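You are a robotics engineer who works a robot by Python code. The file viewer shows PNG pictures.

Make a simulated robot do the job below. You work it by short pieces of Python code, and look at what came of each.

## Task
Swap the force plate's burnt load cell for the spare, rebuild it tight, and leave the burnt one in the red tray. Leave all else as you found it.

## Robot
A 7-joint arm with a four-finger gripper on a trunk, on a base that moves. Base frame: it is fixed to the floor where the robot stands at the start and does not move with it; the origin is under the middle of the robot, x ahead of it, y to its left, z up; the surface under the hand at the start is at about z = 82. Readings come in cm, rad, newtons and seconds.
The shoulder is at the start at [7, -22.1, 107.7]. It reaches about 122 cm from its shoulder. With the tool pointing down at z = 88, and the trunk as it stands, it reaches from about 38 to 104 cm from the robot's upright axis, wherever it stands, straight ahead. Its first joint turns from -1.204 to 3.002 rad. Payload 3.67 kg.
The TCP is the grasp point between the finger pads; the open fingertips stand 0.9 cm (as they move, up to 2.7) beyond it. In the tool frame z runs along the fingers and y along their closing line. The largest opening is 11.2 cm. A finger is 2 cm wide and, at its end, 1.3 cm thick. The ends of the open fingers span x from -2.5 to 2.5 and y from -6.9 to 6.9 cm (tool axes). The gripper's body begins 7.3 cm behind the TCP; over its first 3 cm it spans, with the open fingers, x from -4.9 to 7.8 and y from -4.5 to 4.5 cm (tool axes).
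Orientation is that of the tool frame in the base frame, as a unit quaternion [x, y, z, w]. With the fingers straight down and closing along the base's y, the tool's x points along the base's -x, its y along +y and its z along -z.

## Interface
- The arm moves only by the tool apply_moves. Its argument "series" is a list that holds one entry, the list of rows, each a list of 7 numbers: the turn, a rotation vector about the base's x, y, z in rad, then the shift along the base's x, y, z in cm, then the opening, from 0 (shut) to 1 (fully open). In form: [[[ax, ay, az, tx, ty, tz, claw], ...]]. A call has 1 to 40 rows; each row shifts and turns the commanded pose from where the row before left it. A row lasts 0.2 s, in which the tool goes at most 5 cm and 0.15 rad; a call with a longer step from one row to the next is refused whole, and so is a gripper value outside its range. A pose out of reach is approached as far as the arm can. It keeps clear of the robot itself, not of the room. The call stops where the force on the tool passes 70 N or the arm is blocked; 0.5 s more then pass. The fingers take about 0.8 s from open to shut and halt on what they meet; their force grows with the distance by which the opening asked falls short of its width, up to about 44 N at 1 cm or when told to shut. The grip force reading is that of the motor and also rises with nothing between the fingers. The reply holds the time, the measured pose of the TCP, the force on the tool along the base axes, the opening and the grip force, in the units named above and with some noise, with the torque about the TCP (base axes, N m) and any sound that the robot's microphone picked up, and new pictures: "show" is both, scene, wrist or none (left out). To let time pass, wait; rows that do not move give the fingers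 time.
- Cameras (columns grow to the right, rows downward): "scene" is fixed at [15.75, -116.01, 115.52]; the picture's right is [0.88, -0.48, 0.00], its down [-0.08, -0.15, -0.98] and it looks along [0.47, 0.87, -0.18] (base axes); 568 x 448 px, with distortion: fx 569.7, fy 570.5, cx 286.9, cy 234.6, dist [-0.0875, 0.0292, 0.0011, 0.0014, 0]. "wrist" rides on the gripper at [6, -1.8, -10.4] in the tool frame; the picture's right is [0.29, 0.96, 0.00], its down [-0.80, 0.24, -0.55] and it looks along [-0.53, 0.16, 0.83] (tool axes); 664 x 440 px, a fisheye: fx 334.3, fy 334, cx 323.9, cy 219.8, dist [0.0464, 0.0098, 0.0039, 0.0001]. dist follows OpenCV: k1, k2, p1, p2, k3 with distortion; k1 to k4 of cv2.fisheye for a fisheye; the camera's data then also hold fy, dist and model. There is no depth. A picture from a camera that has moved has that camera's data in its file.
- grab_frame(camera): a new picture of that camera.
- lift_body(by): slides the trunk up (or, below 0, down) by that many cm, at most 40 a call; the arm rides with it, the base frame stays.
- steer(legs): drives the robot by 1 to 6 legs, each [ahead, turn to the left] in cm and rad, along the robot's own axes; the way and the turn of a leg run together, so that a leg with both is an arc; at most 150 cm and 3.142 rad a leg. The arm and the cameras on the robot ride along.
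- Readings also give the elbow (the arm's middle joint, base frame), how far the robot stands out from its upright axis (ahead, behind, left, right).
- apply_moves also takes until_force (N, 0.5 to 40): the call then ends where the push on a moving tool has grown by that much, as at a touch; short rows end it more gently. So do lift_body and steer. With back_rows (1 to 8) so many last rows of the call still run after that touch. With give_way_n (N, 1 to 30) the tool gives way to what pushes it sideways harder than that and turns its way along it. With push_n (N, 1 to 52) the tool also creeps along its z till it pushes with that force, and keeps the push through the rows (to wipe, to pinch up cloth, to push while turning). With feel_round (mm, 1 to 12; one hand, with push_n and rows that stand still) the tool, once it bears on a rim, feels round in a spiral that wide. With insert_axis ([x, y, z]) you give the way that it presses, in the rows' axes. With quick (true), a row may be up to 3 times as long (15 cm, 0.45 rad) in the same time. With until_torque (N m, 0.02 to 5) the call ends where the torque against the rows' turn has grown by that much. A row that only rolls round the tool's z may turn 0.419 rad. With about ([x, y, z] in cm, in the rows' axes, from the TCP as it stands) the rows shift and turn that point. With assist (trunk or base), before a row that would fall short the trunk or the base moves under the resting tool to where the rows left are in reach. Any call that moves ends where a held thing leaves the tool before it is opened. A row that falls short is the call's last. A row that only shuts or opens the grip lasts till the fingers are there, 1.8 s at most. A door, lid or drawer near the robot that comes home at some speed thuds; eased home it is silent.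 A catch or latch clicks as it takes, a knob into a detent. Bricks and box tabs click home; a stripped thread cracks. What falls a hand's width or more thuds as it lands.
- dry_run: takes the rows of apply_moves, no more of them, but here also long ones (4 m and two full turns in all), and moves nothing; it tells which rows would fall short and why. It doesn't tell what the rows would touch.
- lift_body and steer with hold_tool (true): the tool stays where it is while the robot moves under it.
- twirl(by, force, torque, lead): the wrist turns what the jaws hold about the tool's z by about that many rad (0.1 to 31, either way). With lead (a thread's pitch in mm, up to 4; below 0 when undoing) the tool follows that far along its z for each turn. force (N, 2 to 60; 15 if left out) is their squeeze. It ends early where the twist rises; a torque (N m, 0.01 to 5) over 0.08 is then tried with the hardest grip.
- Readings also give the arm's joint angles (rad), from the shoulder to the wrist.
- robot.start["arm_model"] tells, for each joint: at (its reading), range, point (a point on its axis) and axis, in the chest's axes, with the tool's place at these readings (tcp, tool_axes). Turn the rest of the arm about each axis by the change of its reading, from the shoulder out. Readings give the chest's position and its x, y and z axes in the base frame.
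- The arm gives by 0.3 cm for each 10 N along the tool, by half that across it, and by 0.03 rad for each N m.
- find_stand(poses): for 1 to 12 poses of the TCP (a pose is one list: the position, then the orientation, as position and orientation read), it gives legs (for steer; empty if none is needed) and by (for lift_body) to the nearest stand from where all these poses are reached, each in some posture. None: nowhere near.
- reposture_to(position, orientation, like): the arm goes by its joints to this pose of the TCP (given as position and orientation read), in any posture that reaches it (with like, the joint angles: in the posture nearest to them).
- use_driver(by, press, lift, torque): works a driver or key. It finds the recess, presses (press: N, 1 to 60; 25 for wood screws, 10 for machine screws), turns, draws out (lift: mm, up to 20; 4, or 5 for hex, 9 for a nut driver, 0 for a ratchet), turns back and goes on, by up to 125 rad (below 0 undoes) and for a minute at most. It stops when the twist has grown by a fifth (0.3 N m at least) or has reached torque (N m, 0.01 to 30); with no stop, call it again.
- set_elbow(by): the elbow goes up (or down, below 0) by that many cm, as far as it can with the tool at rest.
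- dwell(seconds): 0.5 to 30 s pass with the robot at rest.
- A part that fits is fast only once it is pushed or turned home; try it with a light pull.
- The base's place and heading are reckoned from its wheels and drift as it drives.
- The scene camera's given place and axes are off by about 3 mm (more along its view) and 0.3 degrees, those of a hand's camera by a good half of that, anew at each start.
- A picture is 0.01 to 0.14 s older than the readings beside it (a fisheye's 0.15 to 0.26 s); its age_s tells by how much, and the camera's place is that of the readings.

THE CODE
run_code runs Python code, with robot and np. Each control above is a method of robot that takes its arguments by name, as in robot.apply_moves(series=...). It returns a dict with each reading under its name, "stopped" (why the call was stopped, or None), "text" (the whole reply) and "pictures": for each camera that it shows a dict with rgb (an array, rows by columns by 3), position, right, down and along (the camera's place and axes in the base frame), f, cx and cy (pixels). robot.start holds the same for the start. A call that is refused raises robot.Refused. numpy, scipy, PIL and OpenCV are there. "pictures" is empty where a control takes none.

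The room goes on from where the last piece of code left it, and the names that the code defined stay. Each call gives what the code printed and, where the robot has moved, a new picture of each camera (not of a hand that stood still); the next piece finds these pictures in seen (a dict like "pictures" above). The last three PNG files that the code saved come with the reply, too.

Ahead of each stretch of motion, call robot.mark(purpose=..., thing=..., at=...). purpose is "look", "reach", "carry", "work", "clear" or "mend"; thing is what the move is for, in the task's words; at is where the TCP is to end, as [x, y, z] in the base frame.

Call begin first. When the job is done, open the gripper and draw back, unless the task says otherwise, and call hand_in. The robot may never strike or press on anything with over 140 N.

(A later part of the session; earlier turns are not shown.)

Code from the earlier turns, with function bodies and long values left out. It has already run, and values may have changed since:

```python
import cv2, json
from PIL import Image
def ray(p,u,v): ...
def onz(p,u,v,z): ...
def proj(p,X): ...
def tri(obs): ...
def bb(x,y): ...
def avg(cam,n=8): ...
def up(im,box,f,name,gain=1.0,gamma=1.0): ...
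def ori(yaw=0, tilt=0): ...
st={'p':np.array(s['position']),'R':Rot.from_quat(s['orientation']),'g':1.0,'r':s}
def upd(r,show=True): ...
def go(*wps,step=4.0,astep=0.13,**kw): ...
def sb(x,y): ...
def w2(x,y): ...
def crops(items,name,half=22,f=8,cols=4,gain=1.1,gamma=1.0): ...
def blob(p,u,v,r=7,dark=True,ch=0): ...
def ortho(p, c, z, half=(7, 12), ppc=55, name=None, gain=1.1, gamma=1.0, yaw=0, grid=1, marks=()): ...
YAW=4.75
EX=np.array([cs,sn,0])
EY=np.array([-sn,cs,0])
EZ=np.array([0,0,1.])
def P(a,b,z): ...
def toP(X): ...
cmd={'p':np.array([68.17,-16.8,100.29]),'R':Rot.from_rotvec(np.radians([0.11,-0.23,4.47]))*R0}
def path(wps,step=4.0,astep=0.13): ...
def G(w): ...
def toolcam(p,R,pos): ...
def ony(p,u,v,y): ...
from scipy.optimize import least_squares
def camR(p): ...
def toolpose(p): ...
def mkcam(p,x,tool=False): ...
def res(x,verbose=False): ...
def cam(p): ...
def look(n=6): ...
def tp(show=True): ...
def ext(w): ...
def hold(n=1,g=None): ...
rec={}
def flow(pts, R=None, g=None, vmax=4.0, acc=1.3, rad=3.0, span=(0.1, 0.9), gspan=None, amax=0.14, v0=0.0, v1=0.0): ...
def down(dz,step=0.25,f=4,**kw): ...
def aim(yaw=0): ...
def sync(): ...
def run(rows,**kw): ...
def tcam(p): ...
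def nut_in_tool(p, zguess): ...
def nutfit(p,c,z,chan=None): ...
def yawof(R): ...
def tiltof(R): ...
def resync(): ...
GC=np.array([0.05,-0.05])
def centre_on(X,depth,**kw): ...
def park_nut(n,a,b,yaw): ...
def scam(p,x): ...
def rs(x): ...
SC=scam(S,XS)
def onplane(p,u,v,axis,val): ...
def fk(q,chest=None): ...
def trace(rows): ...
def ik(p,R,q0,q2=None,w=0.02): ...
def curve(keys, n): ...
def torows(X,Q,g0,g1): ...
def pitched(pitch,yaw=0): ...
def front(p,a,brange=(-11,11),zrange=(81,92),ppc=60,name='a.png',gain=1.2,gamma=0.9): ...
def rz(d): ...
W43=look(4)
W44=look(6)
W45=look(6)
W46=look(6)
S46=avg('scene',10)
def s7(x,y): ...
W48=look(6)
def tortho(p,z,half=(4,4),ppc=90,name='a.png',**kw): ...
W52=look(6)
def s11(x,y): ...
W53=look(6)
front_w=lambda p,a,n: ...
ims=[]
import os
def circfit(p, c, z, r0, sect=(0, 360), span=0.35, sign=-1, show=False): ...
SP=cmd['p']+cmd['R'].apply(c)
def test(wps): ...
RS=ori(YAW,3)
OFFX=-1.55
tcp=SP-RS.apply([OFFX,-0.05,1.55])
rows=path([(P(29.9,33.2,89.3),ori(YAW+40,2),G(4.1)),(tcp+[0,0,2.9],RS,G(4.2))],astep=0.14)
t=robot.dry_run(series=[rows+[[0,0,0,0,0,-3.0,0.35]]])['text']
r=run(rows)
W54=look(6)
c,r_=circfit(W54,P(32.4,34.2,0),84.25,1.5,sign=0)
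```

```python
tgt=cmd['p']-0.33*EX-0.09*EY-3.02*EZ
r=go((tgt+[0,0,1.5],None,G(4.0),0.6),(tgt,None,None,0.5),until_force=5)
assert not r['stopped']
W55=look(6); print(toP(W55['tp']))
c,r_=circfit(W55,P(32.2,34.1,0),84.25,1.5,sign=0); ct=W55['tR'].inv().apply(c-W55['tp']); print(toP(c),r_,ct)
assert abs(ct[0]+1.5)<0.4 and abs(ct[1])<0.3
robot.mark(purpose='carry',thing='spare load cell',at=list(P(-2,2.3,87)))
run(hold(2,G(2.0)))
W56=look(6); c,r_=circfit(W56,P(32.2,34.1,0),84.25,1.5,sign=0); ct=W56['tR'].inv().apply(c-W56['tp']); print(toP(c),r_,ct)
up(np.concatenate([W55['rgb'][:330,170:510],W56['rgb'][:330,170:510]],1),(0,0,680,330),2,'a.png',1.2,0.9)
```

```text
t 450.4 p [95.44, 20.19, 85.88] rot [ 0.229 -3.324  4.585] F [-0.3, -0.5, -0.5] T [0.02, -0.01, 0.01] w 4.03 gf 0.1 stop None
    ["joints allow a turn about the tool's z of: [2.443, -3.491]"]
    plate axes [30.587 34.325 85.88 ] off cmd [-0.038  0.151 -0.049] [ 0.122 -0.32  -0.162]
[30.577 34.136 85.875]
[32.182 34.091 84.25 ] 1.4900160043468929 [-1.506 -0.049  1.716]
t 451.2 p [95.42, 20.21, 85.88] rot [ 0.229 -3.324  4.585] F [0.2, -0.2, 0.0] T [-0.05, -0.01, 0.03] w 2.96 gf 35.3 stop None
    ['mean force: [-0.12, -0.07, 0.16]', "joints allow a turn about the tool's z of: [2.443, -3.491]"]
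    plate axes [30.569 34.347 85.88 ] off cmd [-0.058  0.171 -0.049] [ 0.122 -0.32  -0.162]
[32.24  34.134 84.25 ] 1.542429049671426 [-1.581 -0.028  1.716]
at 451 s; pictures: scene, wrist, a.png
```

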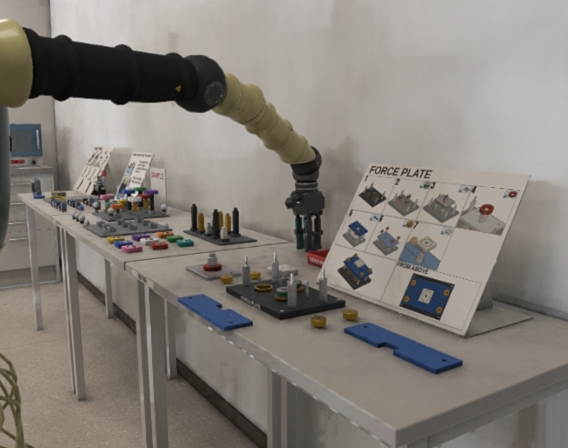

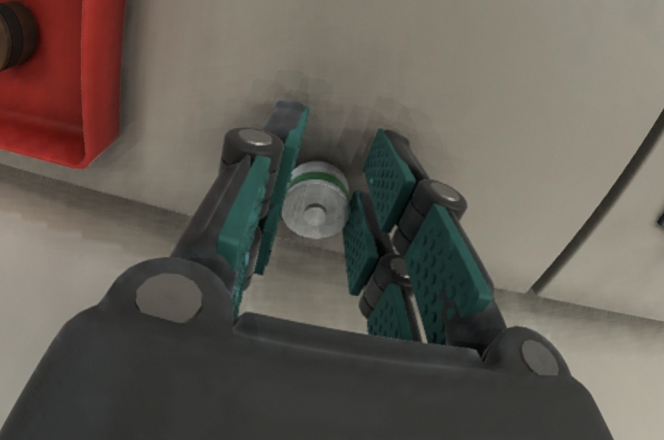

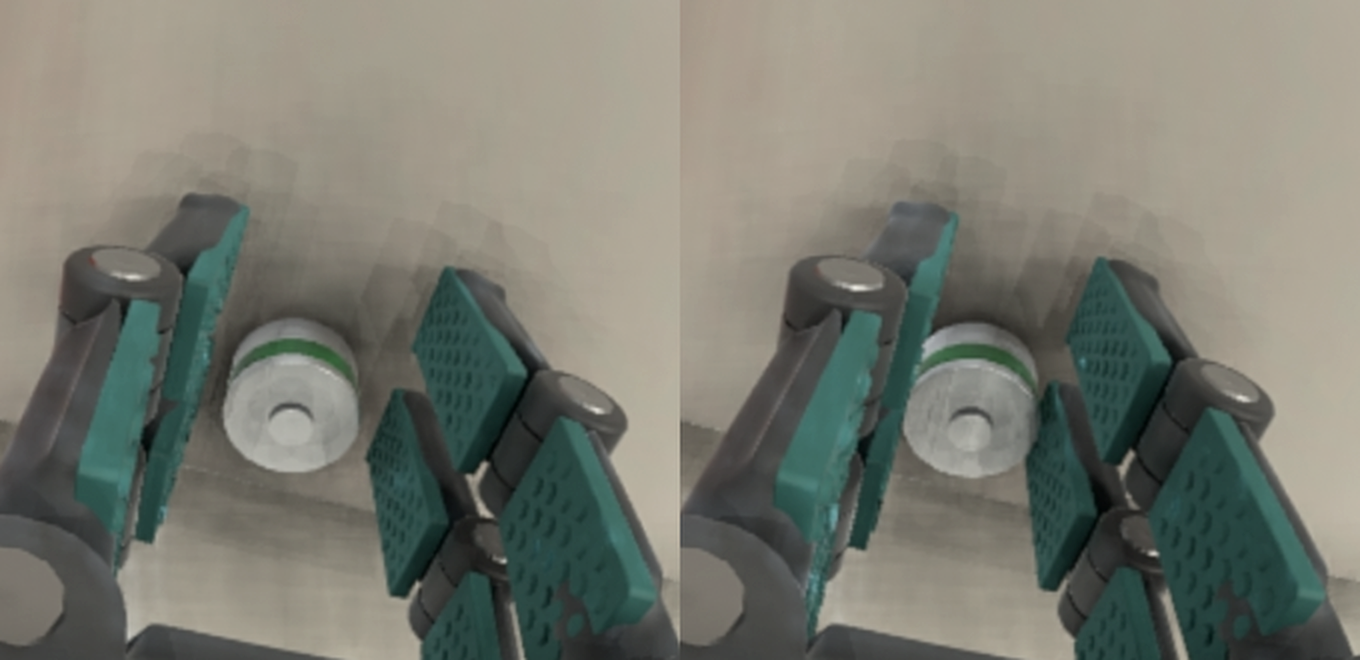

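```python
CB=np.array([-1.51,-0.02,3.92])
SOCK=rec['cell_seat']['cmd']+rec['cell_seat']['R'].apply([GC[0],GC[1],3.82]); print(toP(SOCK))
RI=rz(89.5)*RS
seat=SOCK-RI.apply(CB); print(toP(seat))
robot.mark(purpose='carry',thing='spare load cell',at=list(seat))
rows=flow([cmd['p']+[0,0,10.5]-1.5*EX,seat+[0,0,9.5],seat+[0,0,1.6]],R=RI,span=(0.2,0.8),rad=3.5)
t=robot.dry_run(series=[rows+[[0,0,0,0,0,-2.0,0.2]]])['text']; print(t); assert t.startswith('every')
r=run(rows); print(r['joint angles'],r['elbow'])
W57=look(6); print(toP(W57['tp']))
ortho(W57,P(-2,3.8,0),84.0,half=(4,5),ppc=90,name='a.png',yaw=YAW,gain=1.2,gamma=0.8);
up(np.concatenate([W56['rgb'][:330,170:510],W57['rgb'][:330,170:510]],1),(0,0,680,330),2,'b.png',1.2,0.9)
S57=avg('scene',10); up(S57['rgb'],(230,240,340,320),9,'c.png',1.3,0.8)
```

```text
[-2.078  3.681 83.28 ]
[-2.113  1.968 87.116]
every row is in reach
t 456.0 p [65.27, -14.75, 88.6] rot [ 2.7   -2.314 94.108] F [-0.2, 0.1, -0.8] T [0.02, -0.03, 0.0] w 2.96 gf 35.4 stop None
    ["joints allow a turn about the tool's z of: [5.061, -2.443]"]
    plate axes [-2.372  2.003 88.6  ] off cmd [-0.261  0.014 -0.116] [ 0.157  0.141 -0.112]
[2.154, 0.363, 0.426, 1.991, -1.161, -0.545, -0.586] [50.04, -39.13, 149.91]
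[-2.24   2.063 88.45 ]
at 456 s; pictures: scene, wrist, a.png, b.png, c.png
```

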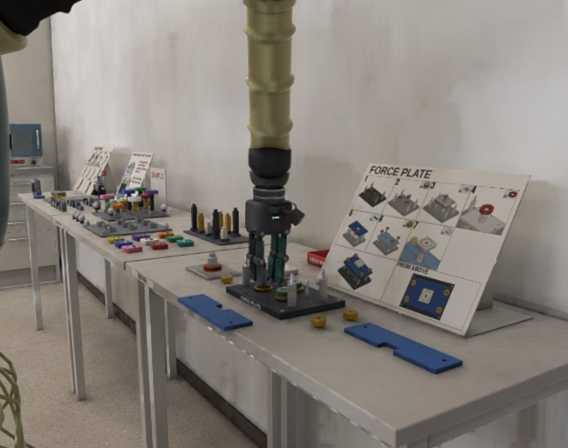

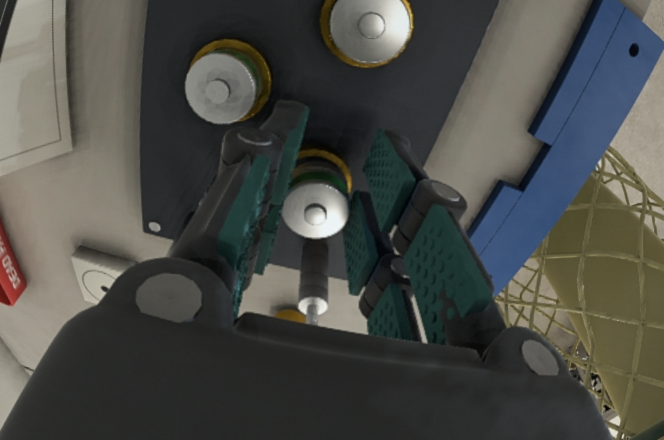

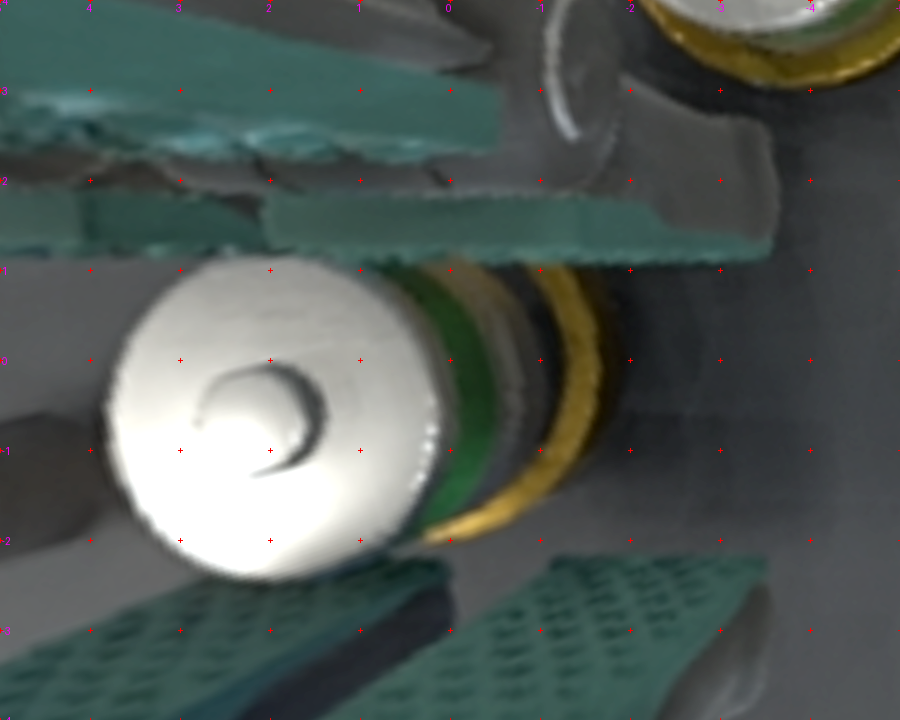

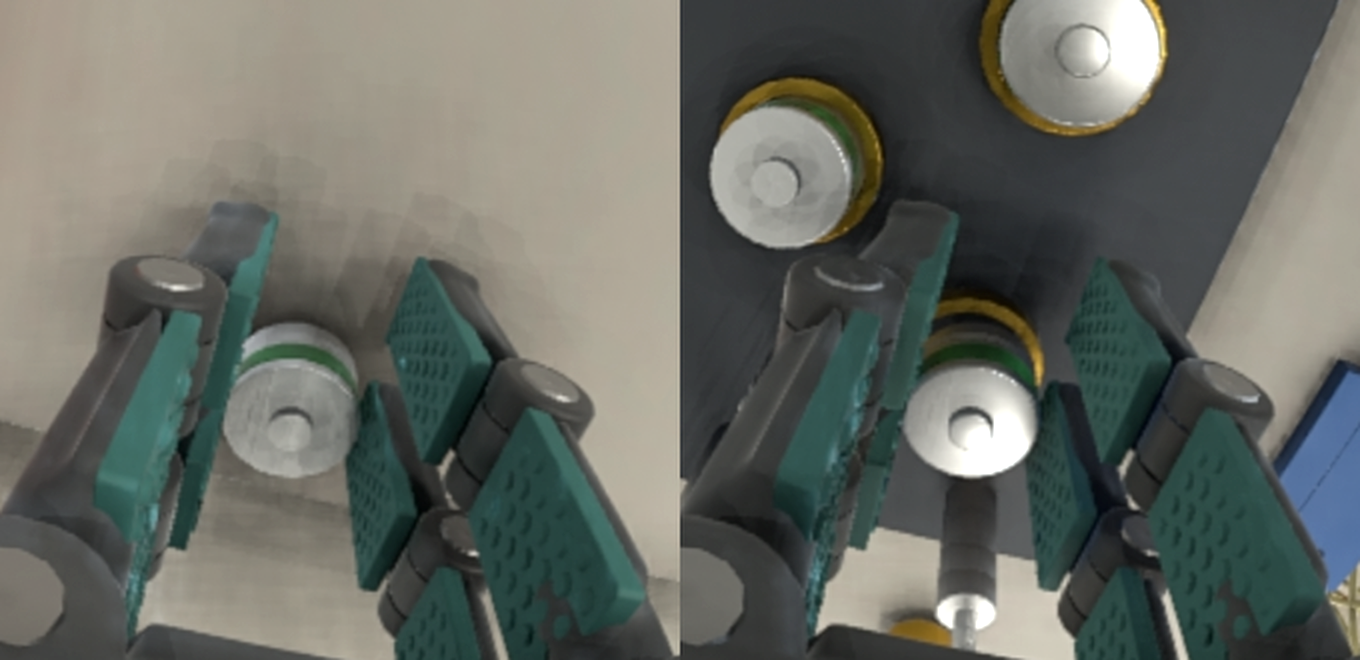

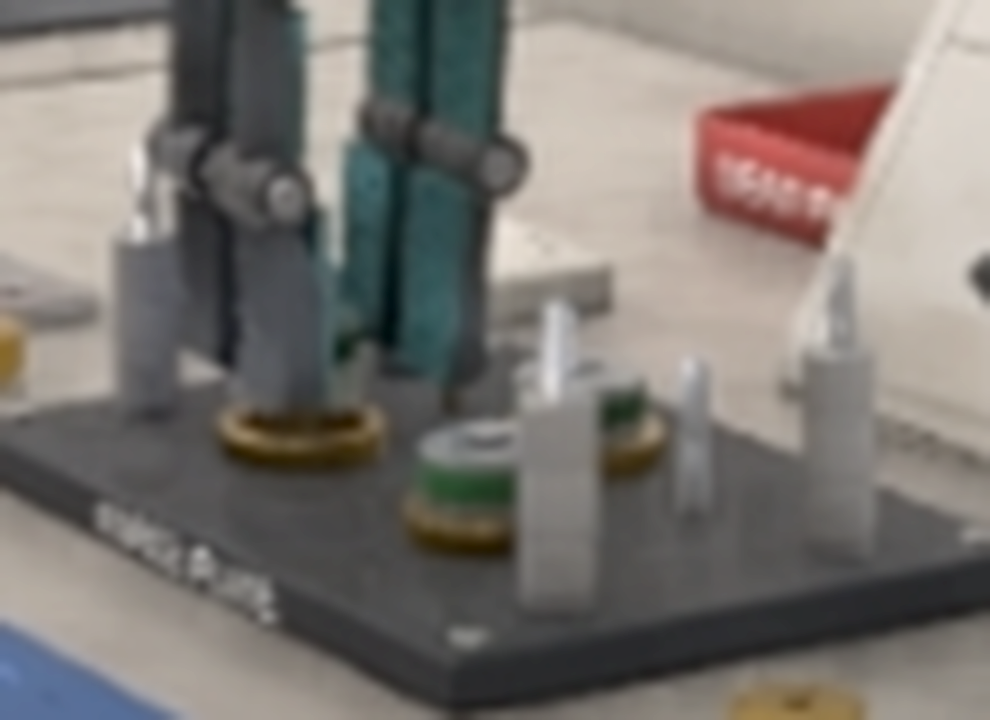

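```python
for W in (W48,W57):
    cB,rB=circfit(W,P(2.9,-0.3,0),85.45,1.5,sign=-1); print('back',toP(cB),rB)
    if W is W48:
        c0,r0=circfit(W,P(-2,3.8,0),85.45,1.5,sign=1,sect=(0,180),span=0.2); print('burnt',toP(c0),r0)
    else:
        cF,rF=circfit(W,P(-2.1,-4.2,0),85.45,1.5,sign=-1,sect=(-20,200)); print('front right',toP(cF),rF)
        zt=(W['tp']+W['tR'].apply([-1.63,0,1.72]))[2]
        c1,r1=circfit(W,P(-2.3,3.8,0),zt,1.5,sign=-1); print('spare',toP(c1),r1)
        print('bottom by tool',toP(W['tp']+W['tR'].apply(CB)))
        cS,rS=circfit(W,P(-2.0,3.9,0),84.0,1.55,sign=1,sect=(205,310),span=0.25); print('socket inner',toP(cS),rS)
ortho(W48,P(0,2,0),85.45,half=(5,5),ppc=90,name='a.png',yaw=YAW,gain=1.2,gamma=0.7);
ortho(W57,P(0,0,0),85.45,half=(5,7),ppc=90,name='b.png',yaw=YAW,gain=1.0,gamma=0.8);
```

```text
back [ 3.017 -0.152 85.45 ] 1.4699359881651404
burnt [-1.933  3.81  85.45 ] 1.4796294383403832
back [ 2.966 -0.011 85.45 ] 1.504013763539678
front right [-2.089 -4.044 85.45 ] 1.491767740228801
spare [-2.213  3.827 86.823] 1.4476929133644743
bottom by tool [-2.2    3.789 84.62 ]
socket inner [-2.1    4.249 84.   ] 1.7371689297439343
at 456 s; pictures: a.png, b.png
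```

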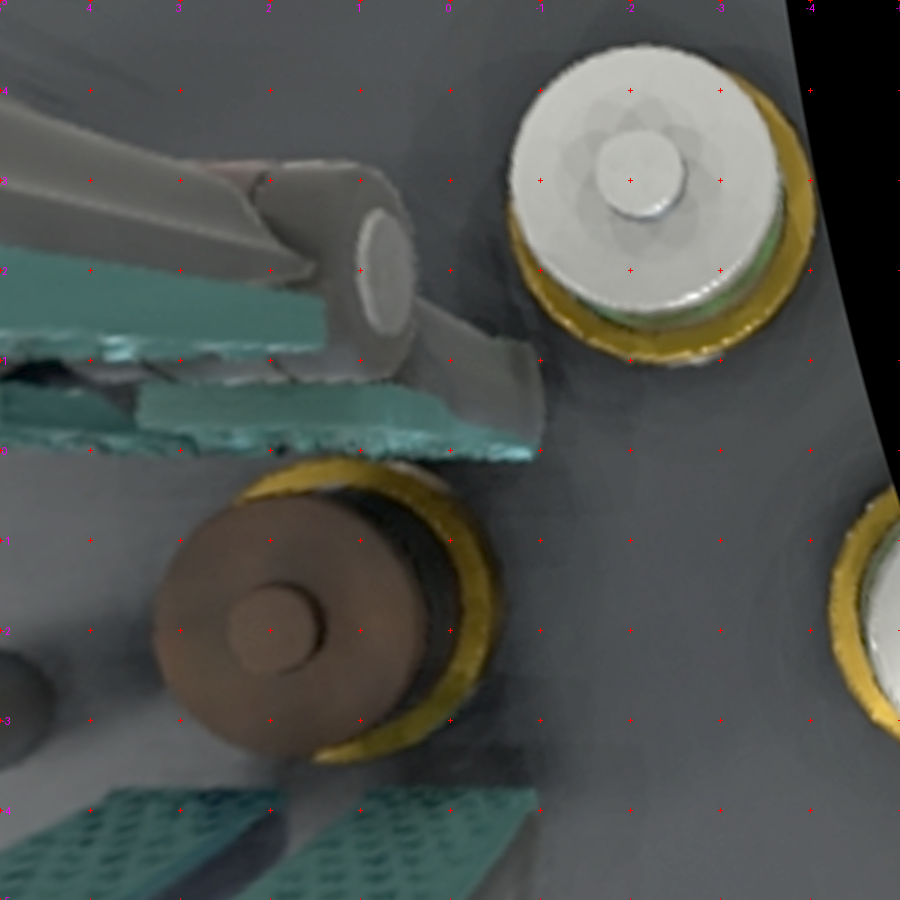

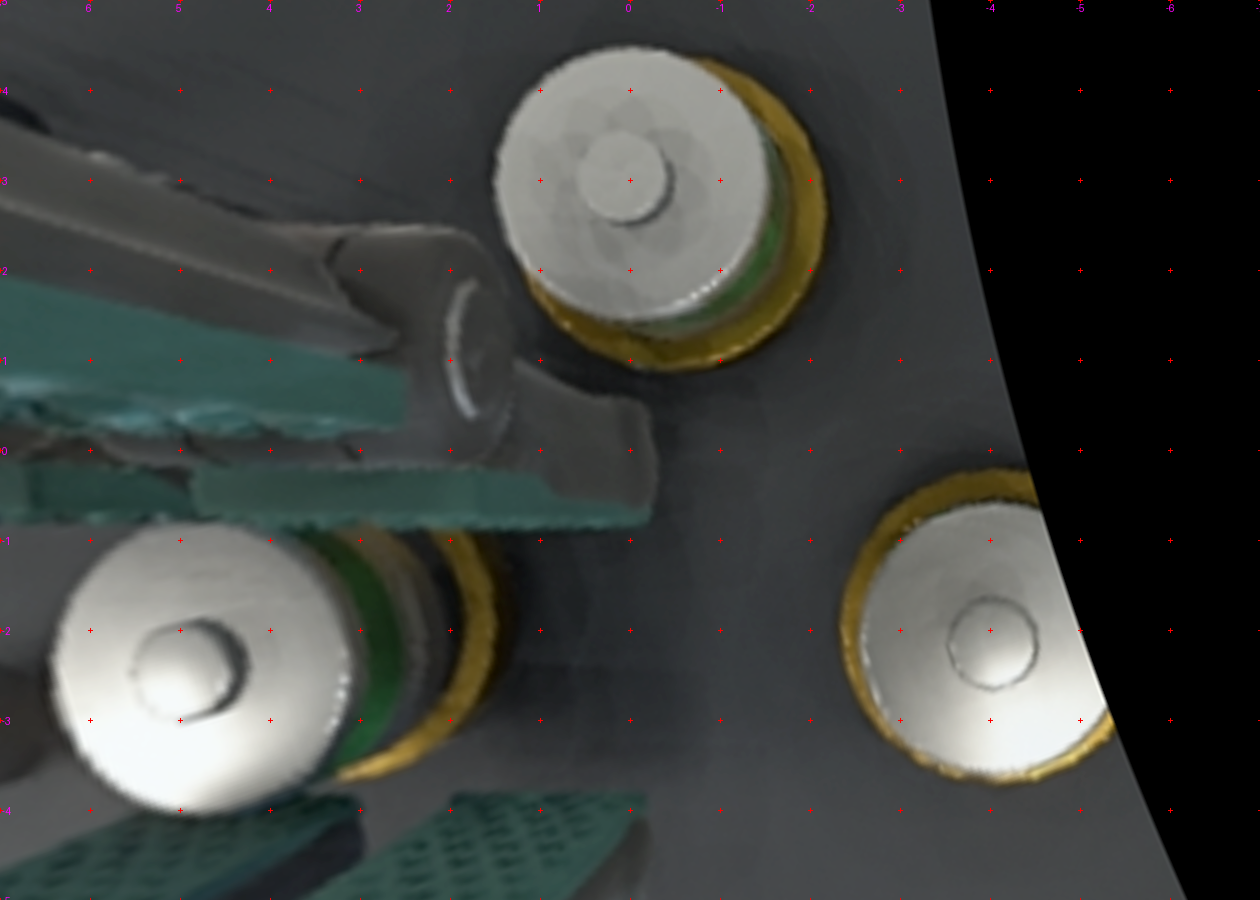

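```python
p0=cmd['p']+0.21*EX
r=go((p0-[0,0,0.3],None,None,0.25),(p0-[0,0,1.9],None,None,0.16),until_force=4)
W58=look(6); print(toP(W58['tp']))
ortho(W58,P(0,0,0),85.45,half=(5,7),ppc=90,name='b.png',yaw=YAW,gain=1.0,gamma=0.8);
for g0 in [(2.9,-0.1),(-2.1,-4.1),(-2.0,4.0)]:
    cB,rB=circfit(W58,P(*g0,0),85.45,1.5,sign=-1); print(toP(cB),rB)
S58=avg('scene',10); up(S58['rgb'],(230,240,340,320),9,'c.png',1.3,0.8)
```

```text
t 458.0 p [65.55, -14.69, 87.88] rot [ 2.828 -2.443 94.105] F [-1.2, 0.1, 0.7] T [0.02, 0.03, -0.03] w 2.96 gf 35.8 stop stopped in row 8: the force on the tool changed by as much as was asked; the commanded pose now lies on the row's line, as far along as the tool got
    ["joints allow a turn about the tool's z of: [5.061, -2.443]", "stopped in row 8: the force on the tool changed by as much as was asked; the commanded pose now lies on the row's line, as far along as the tool got"]
    plate axes [-2.088  2.04  87.88 ] off cmd [-0.191  0.056  0.   ] [ 0.319  0.147 -0.113]
[-1.969  2.049 87.673]
[ 3.015 -0.156 85.45 ] 1.4941430195592063
[-2.022 -4.131 85.45 ] 1.4735597659141513
[-2.036  4.225 85.45 ] 1.5205377342602011
at 458 s; pictures: scene, wrist, b.png, c.png
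```

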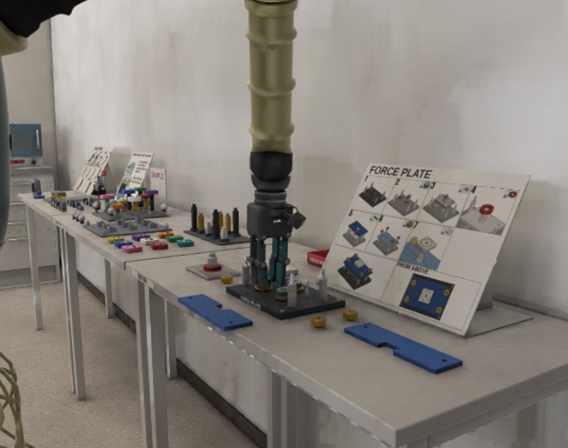

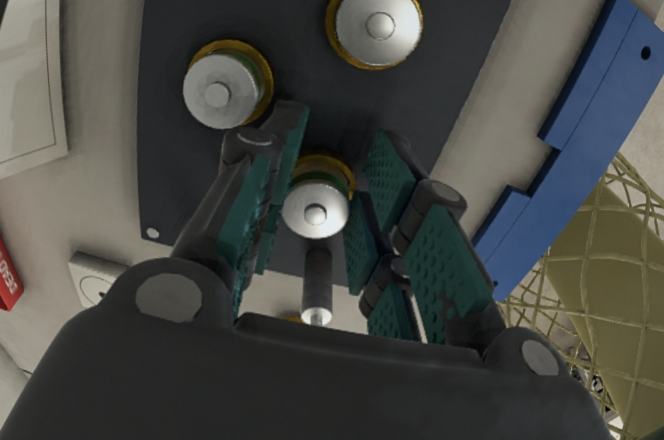

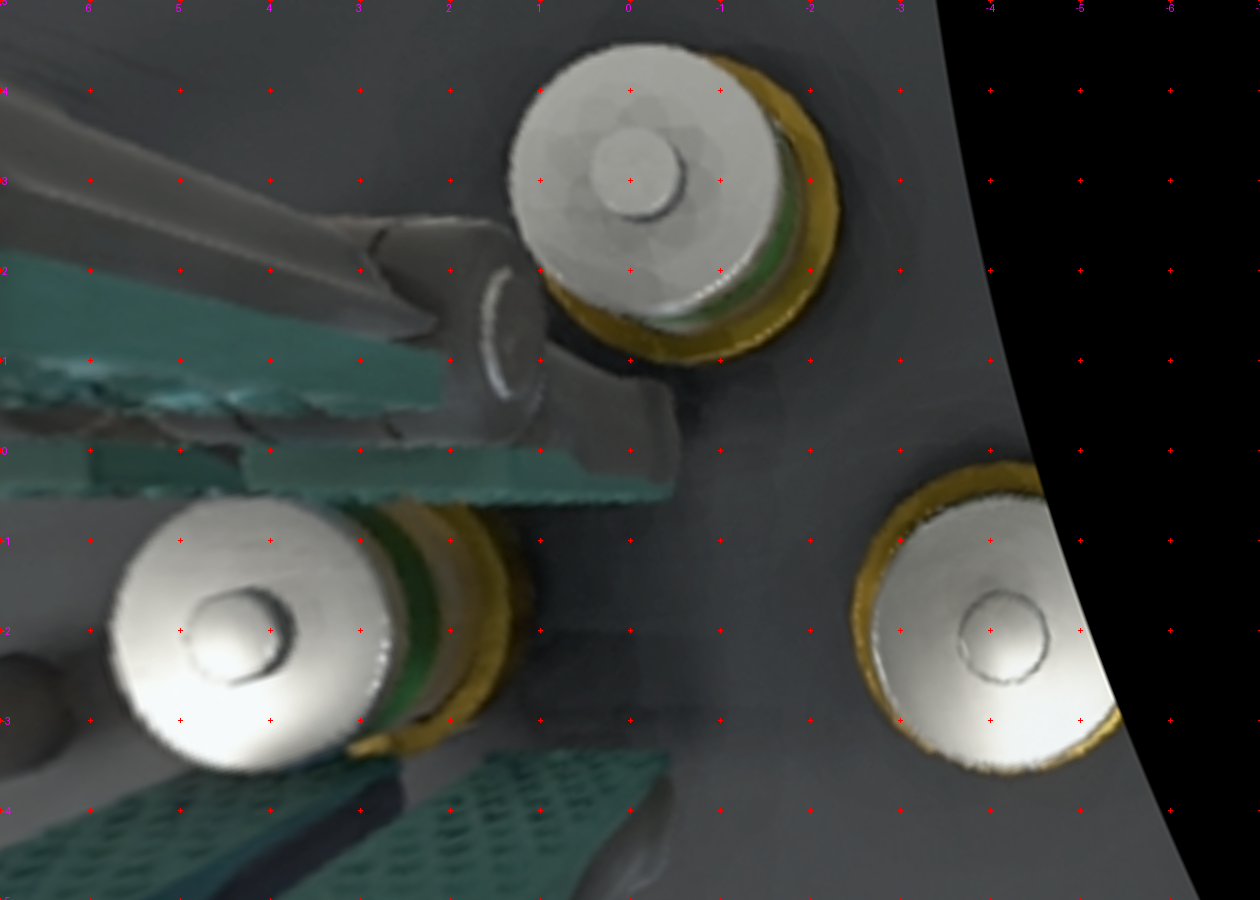

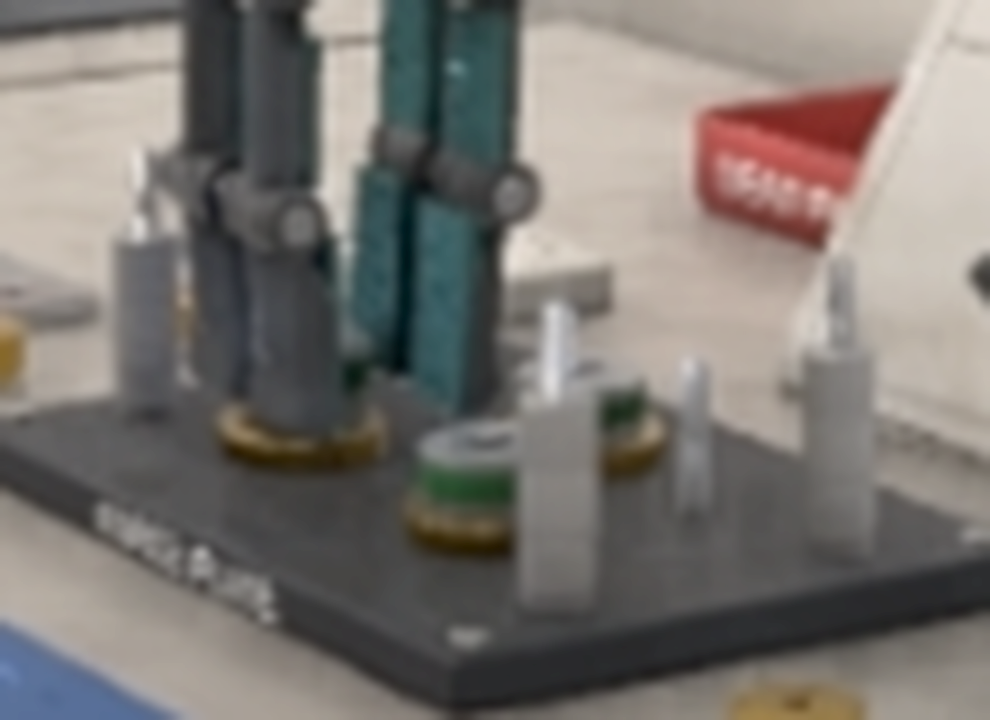

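```python
robot.mark(purpose='work',thing='spare load cell',at=list(cmd['p']-[0,0,0.7]))
c0=cmd['p'].copy()
r=robot.apply_moves(series=[hold(3)],push_n=9,feel_round=2.5,insert_axis=[0,0,-1]); upd(r); print(toP(st['p']))
W59=look(6); print(toP(W59['tp']))
ortho(W59,P(0,0,0),85.45,half=(5,7),ppc=90,name='b.png',yaw=YAW,gain=1.0,gamma=0.8);
for g0 in [(2.9,-0.1),(-2.1,-4.1),(-2.0,4.0)]:
    cB,rB=circfit(W59,P(*g0,0),85.45,1.5,sign=-1); print(toP(cB),rB)
S59=avg('scene',10); up(S59['rgb'],(230,240,340,320),9,'c.png',1.3,0.8)
```

```text
t 464.9 p [65.44, -14.58, 87.25] rot [ 2.458 -3.622 96.368] F [0.6, 1.7, -0.4] T [0.05, 0.0, -0.04] w 2.96 gf 35.6 stop stopped in row 3: it sank and bears again, or is held from two sides; the commanded pose is now the measured one
    ['mean force: [-1.4, 1.42, 6.27]', "joints allow a turn about the tool's z of: [5.236, -2.443]", 'the tool went since the first touch: [-0.11, 0.0, 0.11]', 'stopped in row 3: it sank and bears again, or is held from two sides; the commanded pose is now the measured one']
[-2.189  2.159 87.25 ]
[-2.144  2.188 87.183]
[ 2.871 -0.027 85.45 ] 1.484132033810197
[-2.148 -3.984 85.45 ] 1.467379159011247
[-2.176  4.052 85.45 ] 1.4626223035796262
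at 465 s; pictures: scene, wrist, b.png, c.png
```

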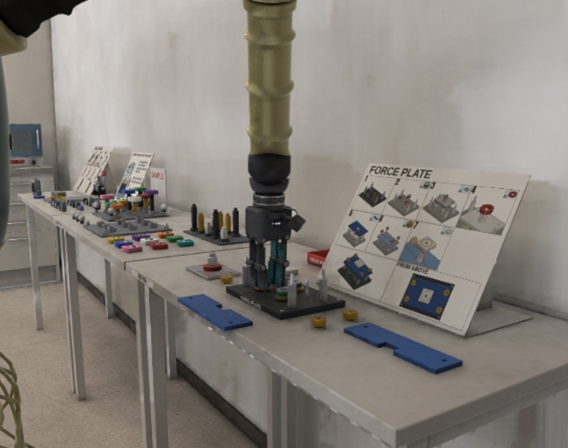

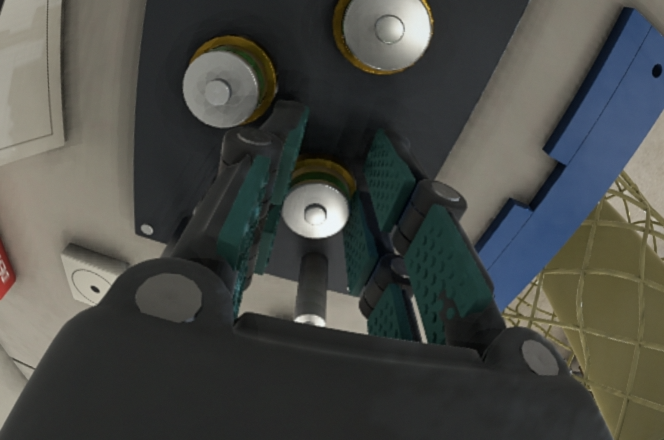

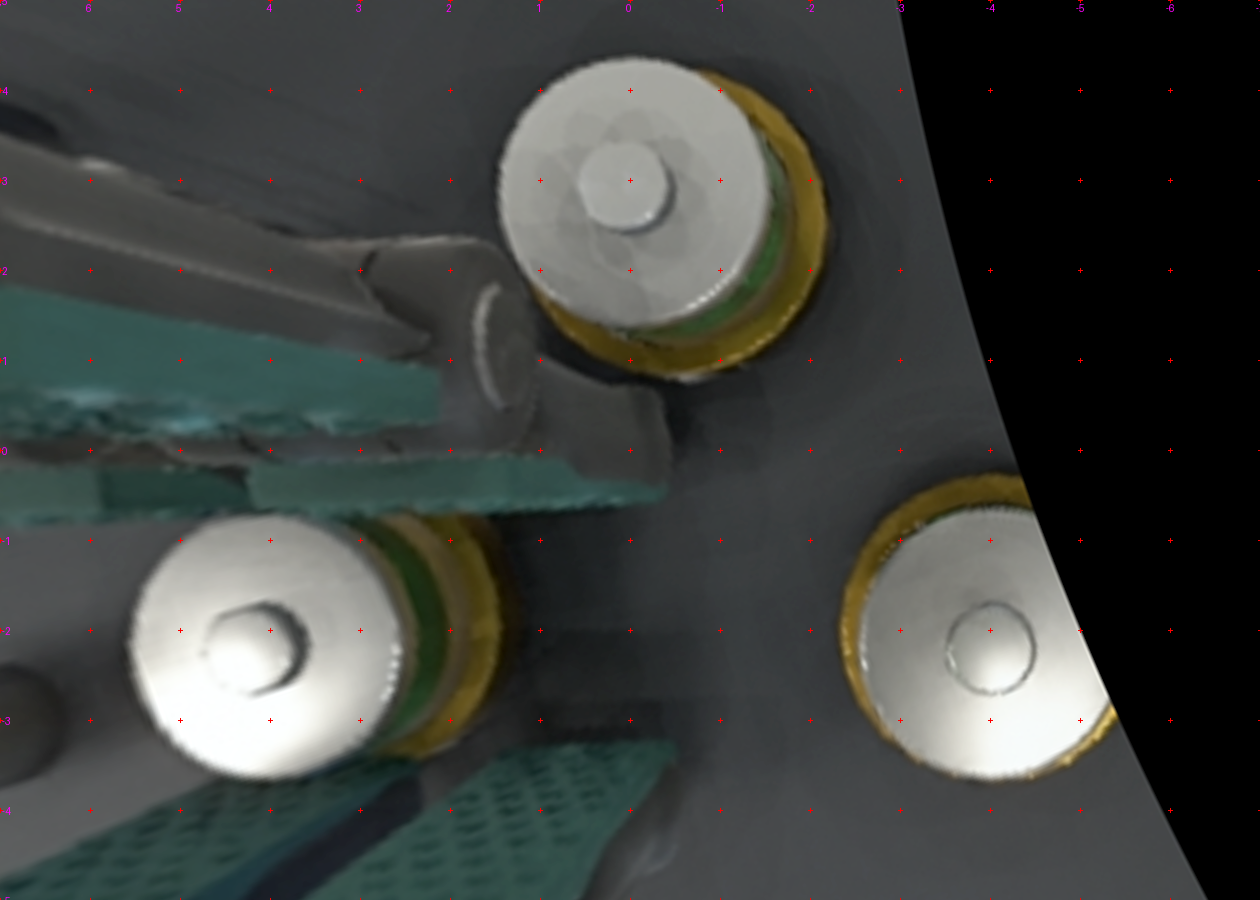

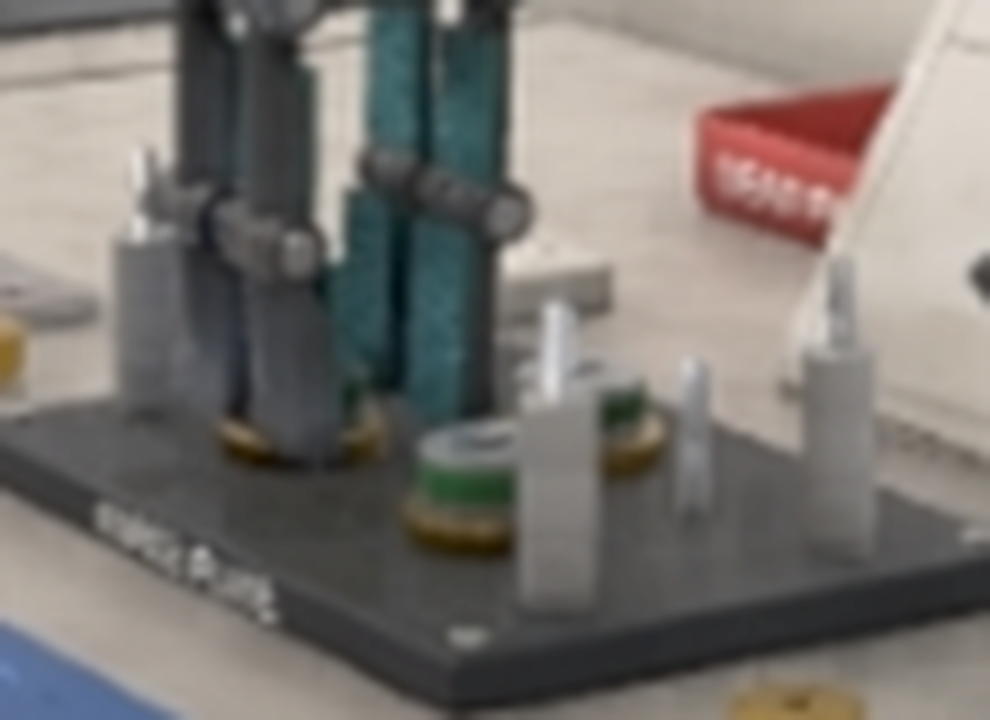

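```python
resync()
robot.mark(purpose='clear',thing='spare load cell',at=list(cmd['p']+[0,0,7]))
run(hold(1,G(3.6)))
run(flow([cmd['p']+[0,0,7]],vmax=2.5,acc=1.0))
W60=look(6); print(toP(W60['tp']))
ortho(W60,P(0,0,0),85.4,half=(6,8),ppc=80,name='b.png',yaw=YAW,gain=1.0,gamma=0.8);
for g0 in [(2.9,-0.1),(-2.1,-4.1),(-2.0,4.0)]:
    cB,rB=circfit(W60,P(*g0,0),85.4,1.5,sign=-1); print(toP(cB),rB)
S60=avg('scene',12); 
a=np.concatenate([S46['rgb'][268:308,245:300],S60['rgb'][268:308,245:300]],1); up(a,(0,0,110,40),12,'c.png',1.3,0.8)
```

```text
yaw 91.73339519947334 tilt [0.901 3.785] [-2.166  2.173 87.216]
t 465.8 p [65.42, -14.65, 87.07] rot [ 2.459 -3.494 96.532] F [-1.0, -0.7, -0.1] T [0.0, -0.02, -0.03] w 3.54 gf 0.1 stop None
    ['mean force: [0.75, 0.63, 0.11]', "joints allow a turn about the tool's z of: [5.236, -2.443]"]
    plate axes [-2.214  2.091 87.07 ] off cmd [-0.041 -0.086 -0.146] [-0.092  0.143  0.125]
t 467.3 p [65.41, -14.66, 94.1] rot [ 2.459 -3.494 96.532] F [-0.2, 0.2, -0.7] T [0.01, -0.02, 0.02] w 3.54 gf 0.1 stop None
    ["joints allow a turn about the tool's z of: [4.712, -2.443]"]
    plate axes [-2.225  2.081 94.1  ] off cmd [-0.051 -0.096 -0.116] [-0.092  0.143  0.125]
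[-2.067  2.101 94.083]
[ 3.108 -0.106 85.4  ] 1.4967822615908561
[-1.937 -4.093 85.4  ] 1.472370026621328
[-1.986  3.938 85.4  ] 1.4874216248477925
at 467 s; pictures: scene, wrist, b.png, c.png
```

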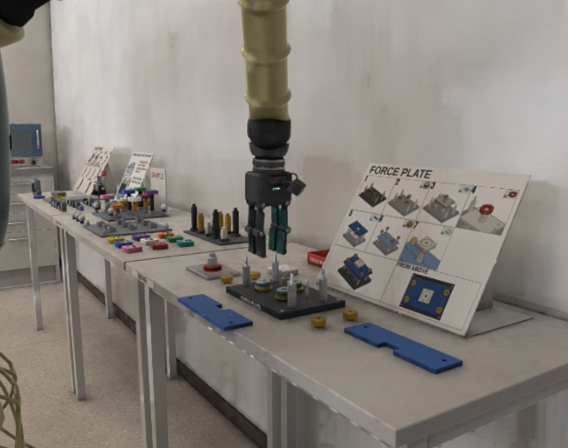

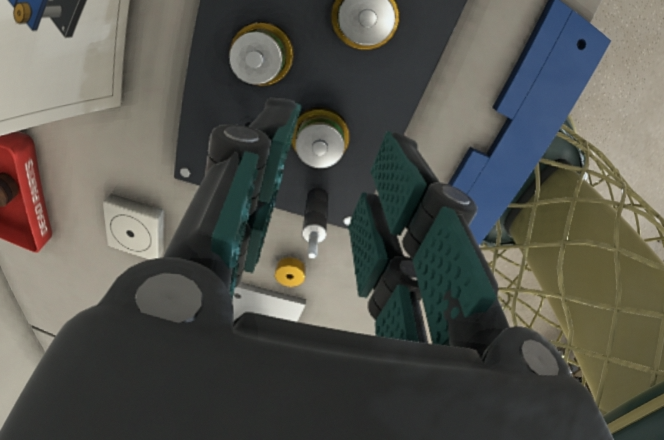

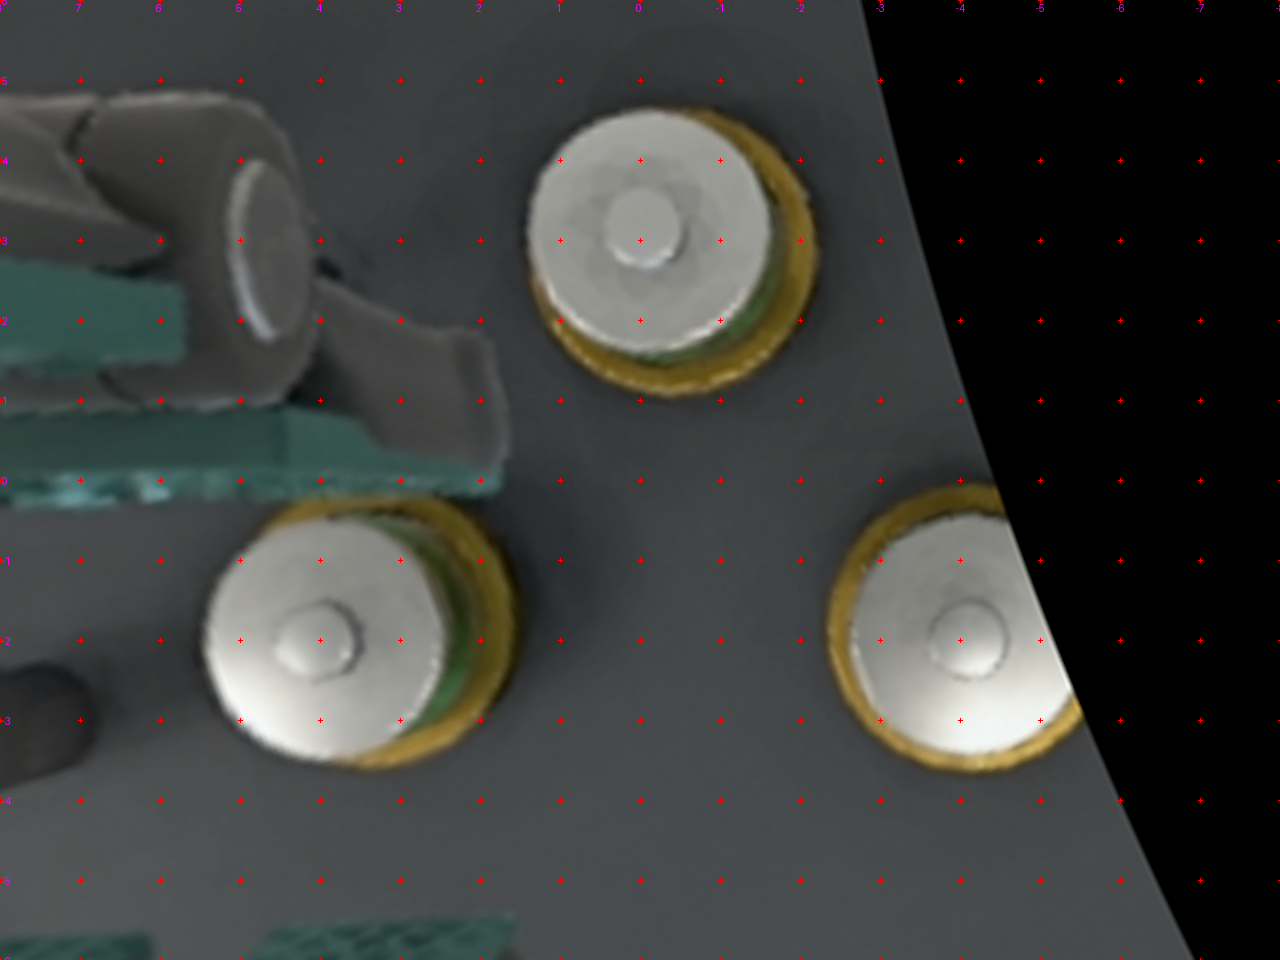

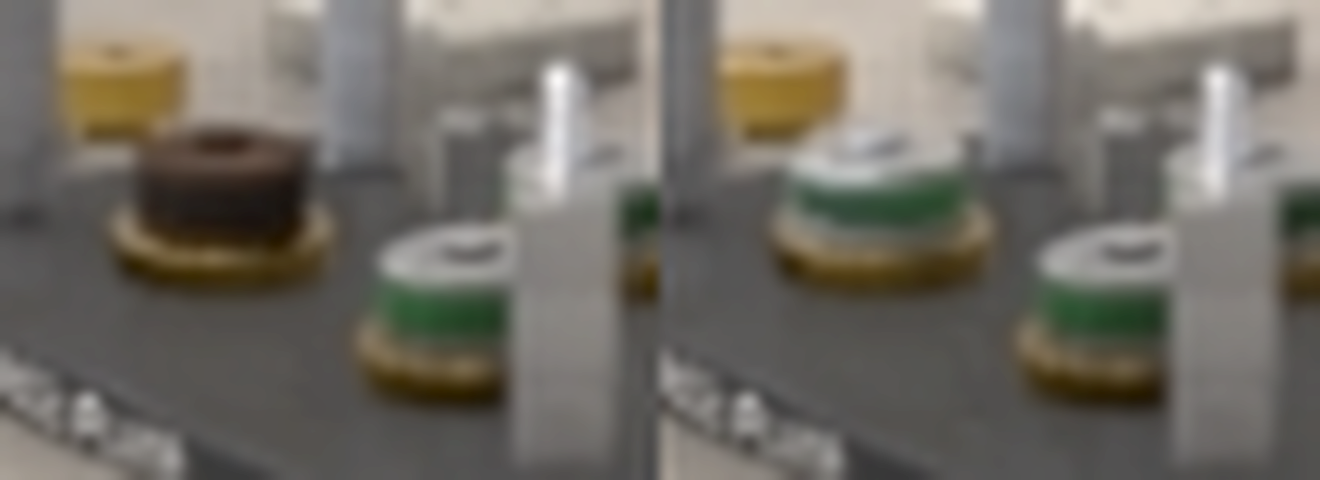

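```python
def edgefit(p,z,A,B,w=0.3,sign=0,n=40,ch=None):
    A,B=np.array(A[:2],float),np.array(B[:2],float); d=(B-A)/np.linalg.norm(B-A); nn=np.array([-d[1],d[0]])
    t=np.linspace(0,1,n); rr=np.arange(-w,w,0.01); base=A+np.outer(t,B-A)
    XY=base[:,None,:]+rr[None,:,None]*nn; X=np.concatenate([XY,np.full(XY.shape[:2]+(1,),z)],-1)
    q=proj(p,X.reshape(-1,3)).reshape(n,len(rr),2).astype(np.float32)
    im=cv2.remap(p['rgb'].astype(np.float32),q[...,0],q[...,1],cv2.INTER_CUBIC); im=im.mean(-1) if ch is None else im@np.array(ch,np.float32)
    gr=np.gradient(cv2.GaussianBlur(im,(0,0),sigmaX=3,sigmaY=0.8),axis=1); gr=np.abs(gr) if sign==0 else sign*gr
    o=rr[gr.argmax(1)]; L=np.linalg.norm(B-A)
    ff=least_squares(lambda x:x[0]+x[1]*(t-0.5)*L-o,[np.median(o),0],loss='cauchy',f_scale=0.02)
    mid=(A+B)/2+ff.x[0]*nn
    return mid,np.degrees(np.arctan(ff.x[1])),np.median(np.abs(ff.fun))
def plate_in_tool(W,z):
    T=tcam(W); h,r_=circfit(T,(5.15,-2.5),z,0.37,span=0.25,sign=1)
    e1=edgefit(T,z,(6.55,-3.5),(6.55,4.0),w=0.4); e2=edgefit(T,z,(2.5,4.4),(6,4.4),w=0.4); e3=edgefit(T,z,(2.5,-4.5),(6,-4.5),w=0.4)
    print('hole',h,round(r_,3),'end',e1[0][0].round(3),round(e1[1],2),'sides',e2[0][1].round(3),round(e2[1],2),e3[0][1].round(3),round(e3[1],2),'res',np.round([e1[2],e2[2],e3[2]],3))
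    return h
for W in (W43,W44,W45,W46,rec['plate_table']['open']): plate_in_tool(W,4.22)
robot.mark(purpose='reach',thing='load plate',at=list(P(-2,28.2,87)))
rows=flow([P(-2.1,8,95.5),P(-1.97,28.15,95),P(-1.97,28.15,91.0)],R=rec['plate_table']['R'],g=G(3.6),span=(0.05,0.8),rad=3)
t=robot.dry_run(series=[rows])['text']; print(t); assert t.startswith('every')
r=run(rows); print(r['joint angles'])
W61=look(6); print(toP(W61['tp']),yawof(W61['tR']),tiltof(W61['tR']))
plate_in_tool(W61,W61['tp'][2]-82.85)
tortho(W61,W61['tp'][2]-82.85,half=(8,6),ppc=55,marks=[(5.15,-2.5,0.37)]);
```

```text
hole [ 4.955 -2.597  4.22 ] 0.386 end 6.361 -0.11 sides 4.295 -0.1 -4.511 0.01 res [0.004 0.004 0.001]
hole [ 5.017 -2.526  4.22 ] 0.394 end 6.444 -0.4 sides 4.425 -0.39 -4.452 -0.29 res [0.003 0.004 0.003]
hole [ 5.021 -2.529  4.22 ] 0.387 end 6.445 -0.37 sides 4.422 -0.29 -4.452 -0.22 res [0.003 0.004 0.003]
hole [ 5.016 -2.534  4.22 ] 0.381 end 6.443 -0.31 sides 4.417 -0.27 -4.443 -0.25 res [0.003 0.003 0.003]
hole [ 5.048 -2.595  4.22 ] 0.382 end 6.48 -0.27 sides 4.357 -0.24 -4.509 -0.21 res [0.003 0.003 0.003]
every row is in reach
t 470.0 p [63.36, 11.49, 91.06] rot [ 0.129  0.129 94.782] F [-1.1, -0.5, -0.2] T [0.02, 0.0, 0.05] w 3.54 gf 0.2 stop None
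    ["joints allow a turn about the tool's z of: [1.745, -2.793]"]
    plate axes [-2.103 28.311 91.06 ] off cmd [-0.146  0.15   0.06 ] [-0.027  0.195  0.293]
[2.131, -0.059, 0.658, 1.831, -0.969, -0.641, -0.358]
[-2.001 28.289 91.166] 89.97454795070459 [-0.28  -0.026]
hole [ 5.091 -2.74   8.316] 0.372 end 6.494 0.22 sides 4.171 0.07 -4.662 0.14 res [0.003 0.002 0.004]
at 470 s; pictures: scene, wrist, a.png
```

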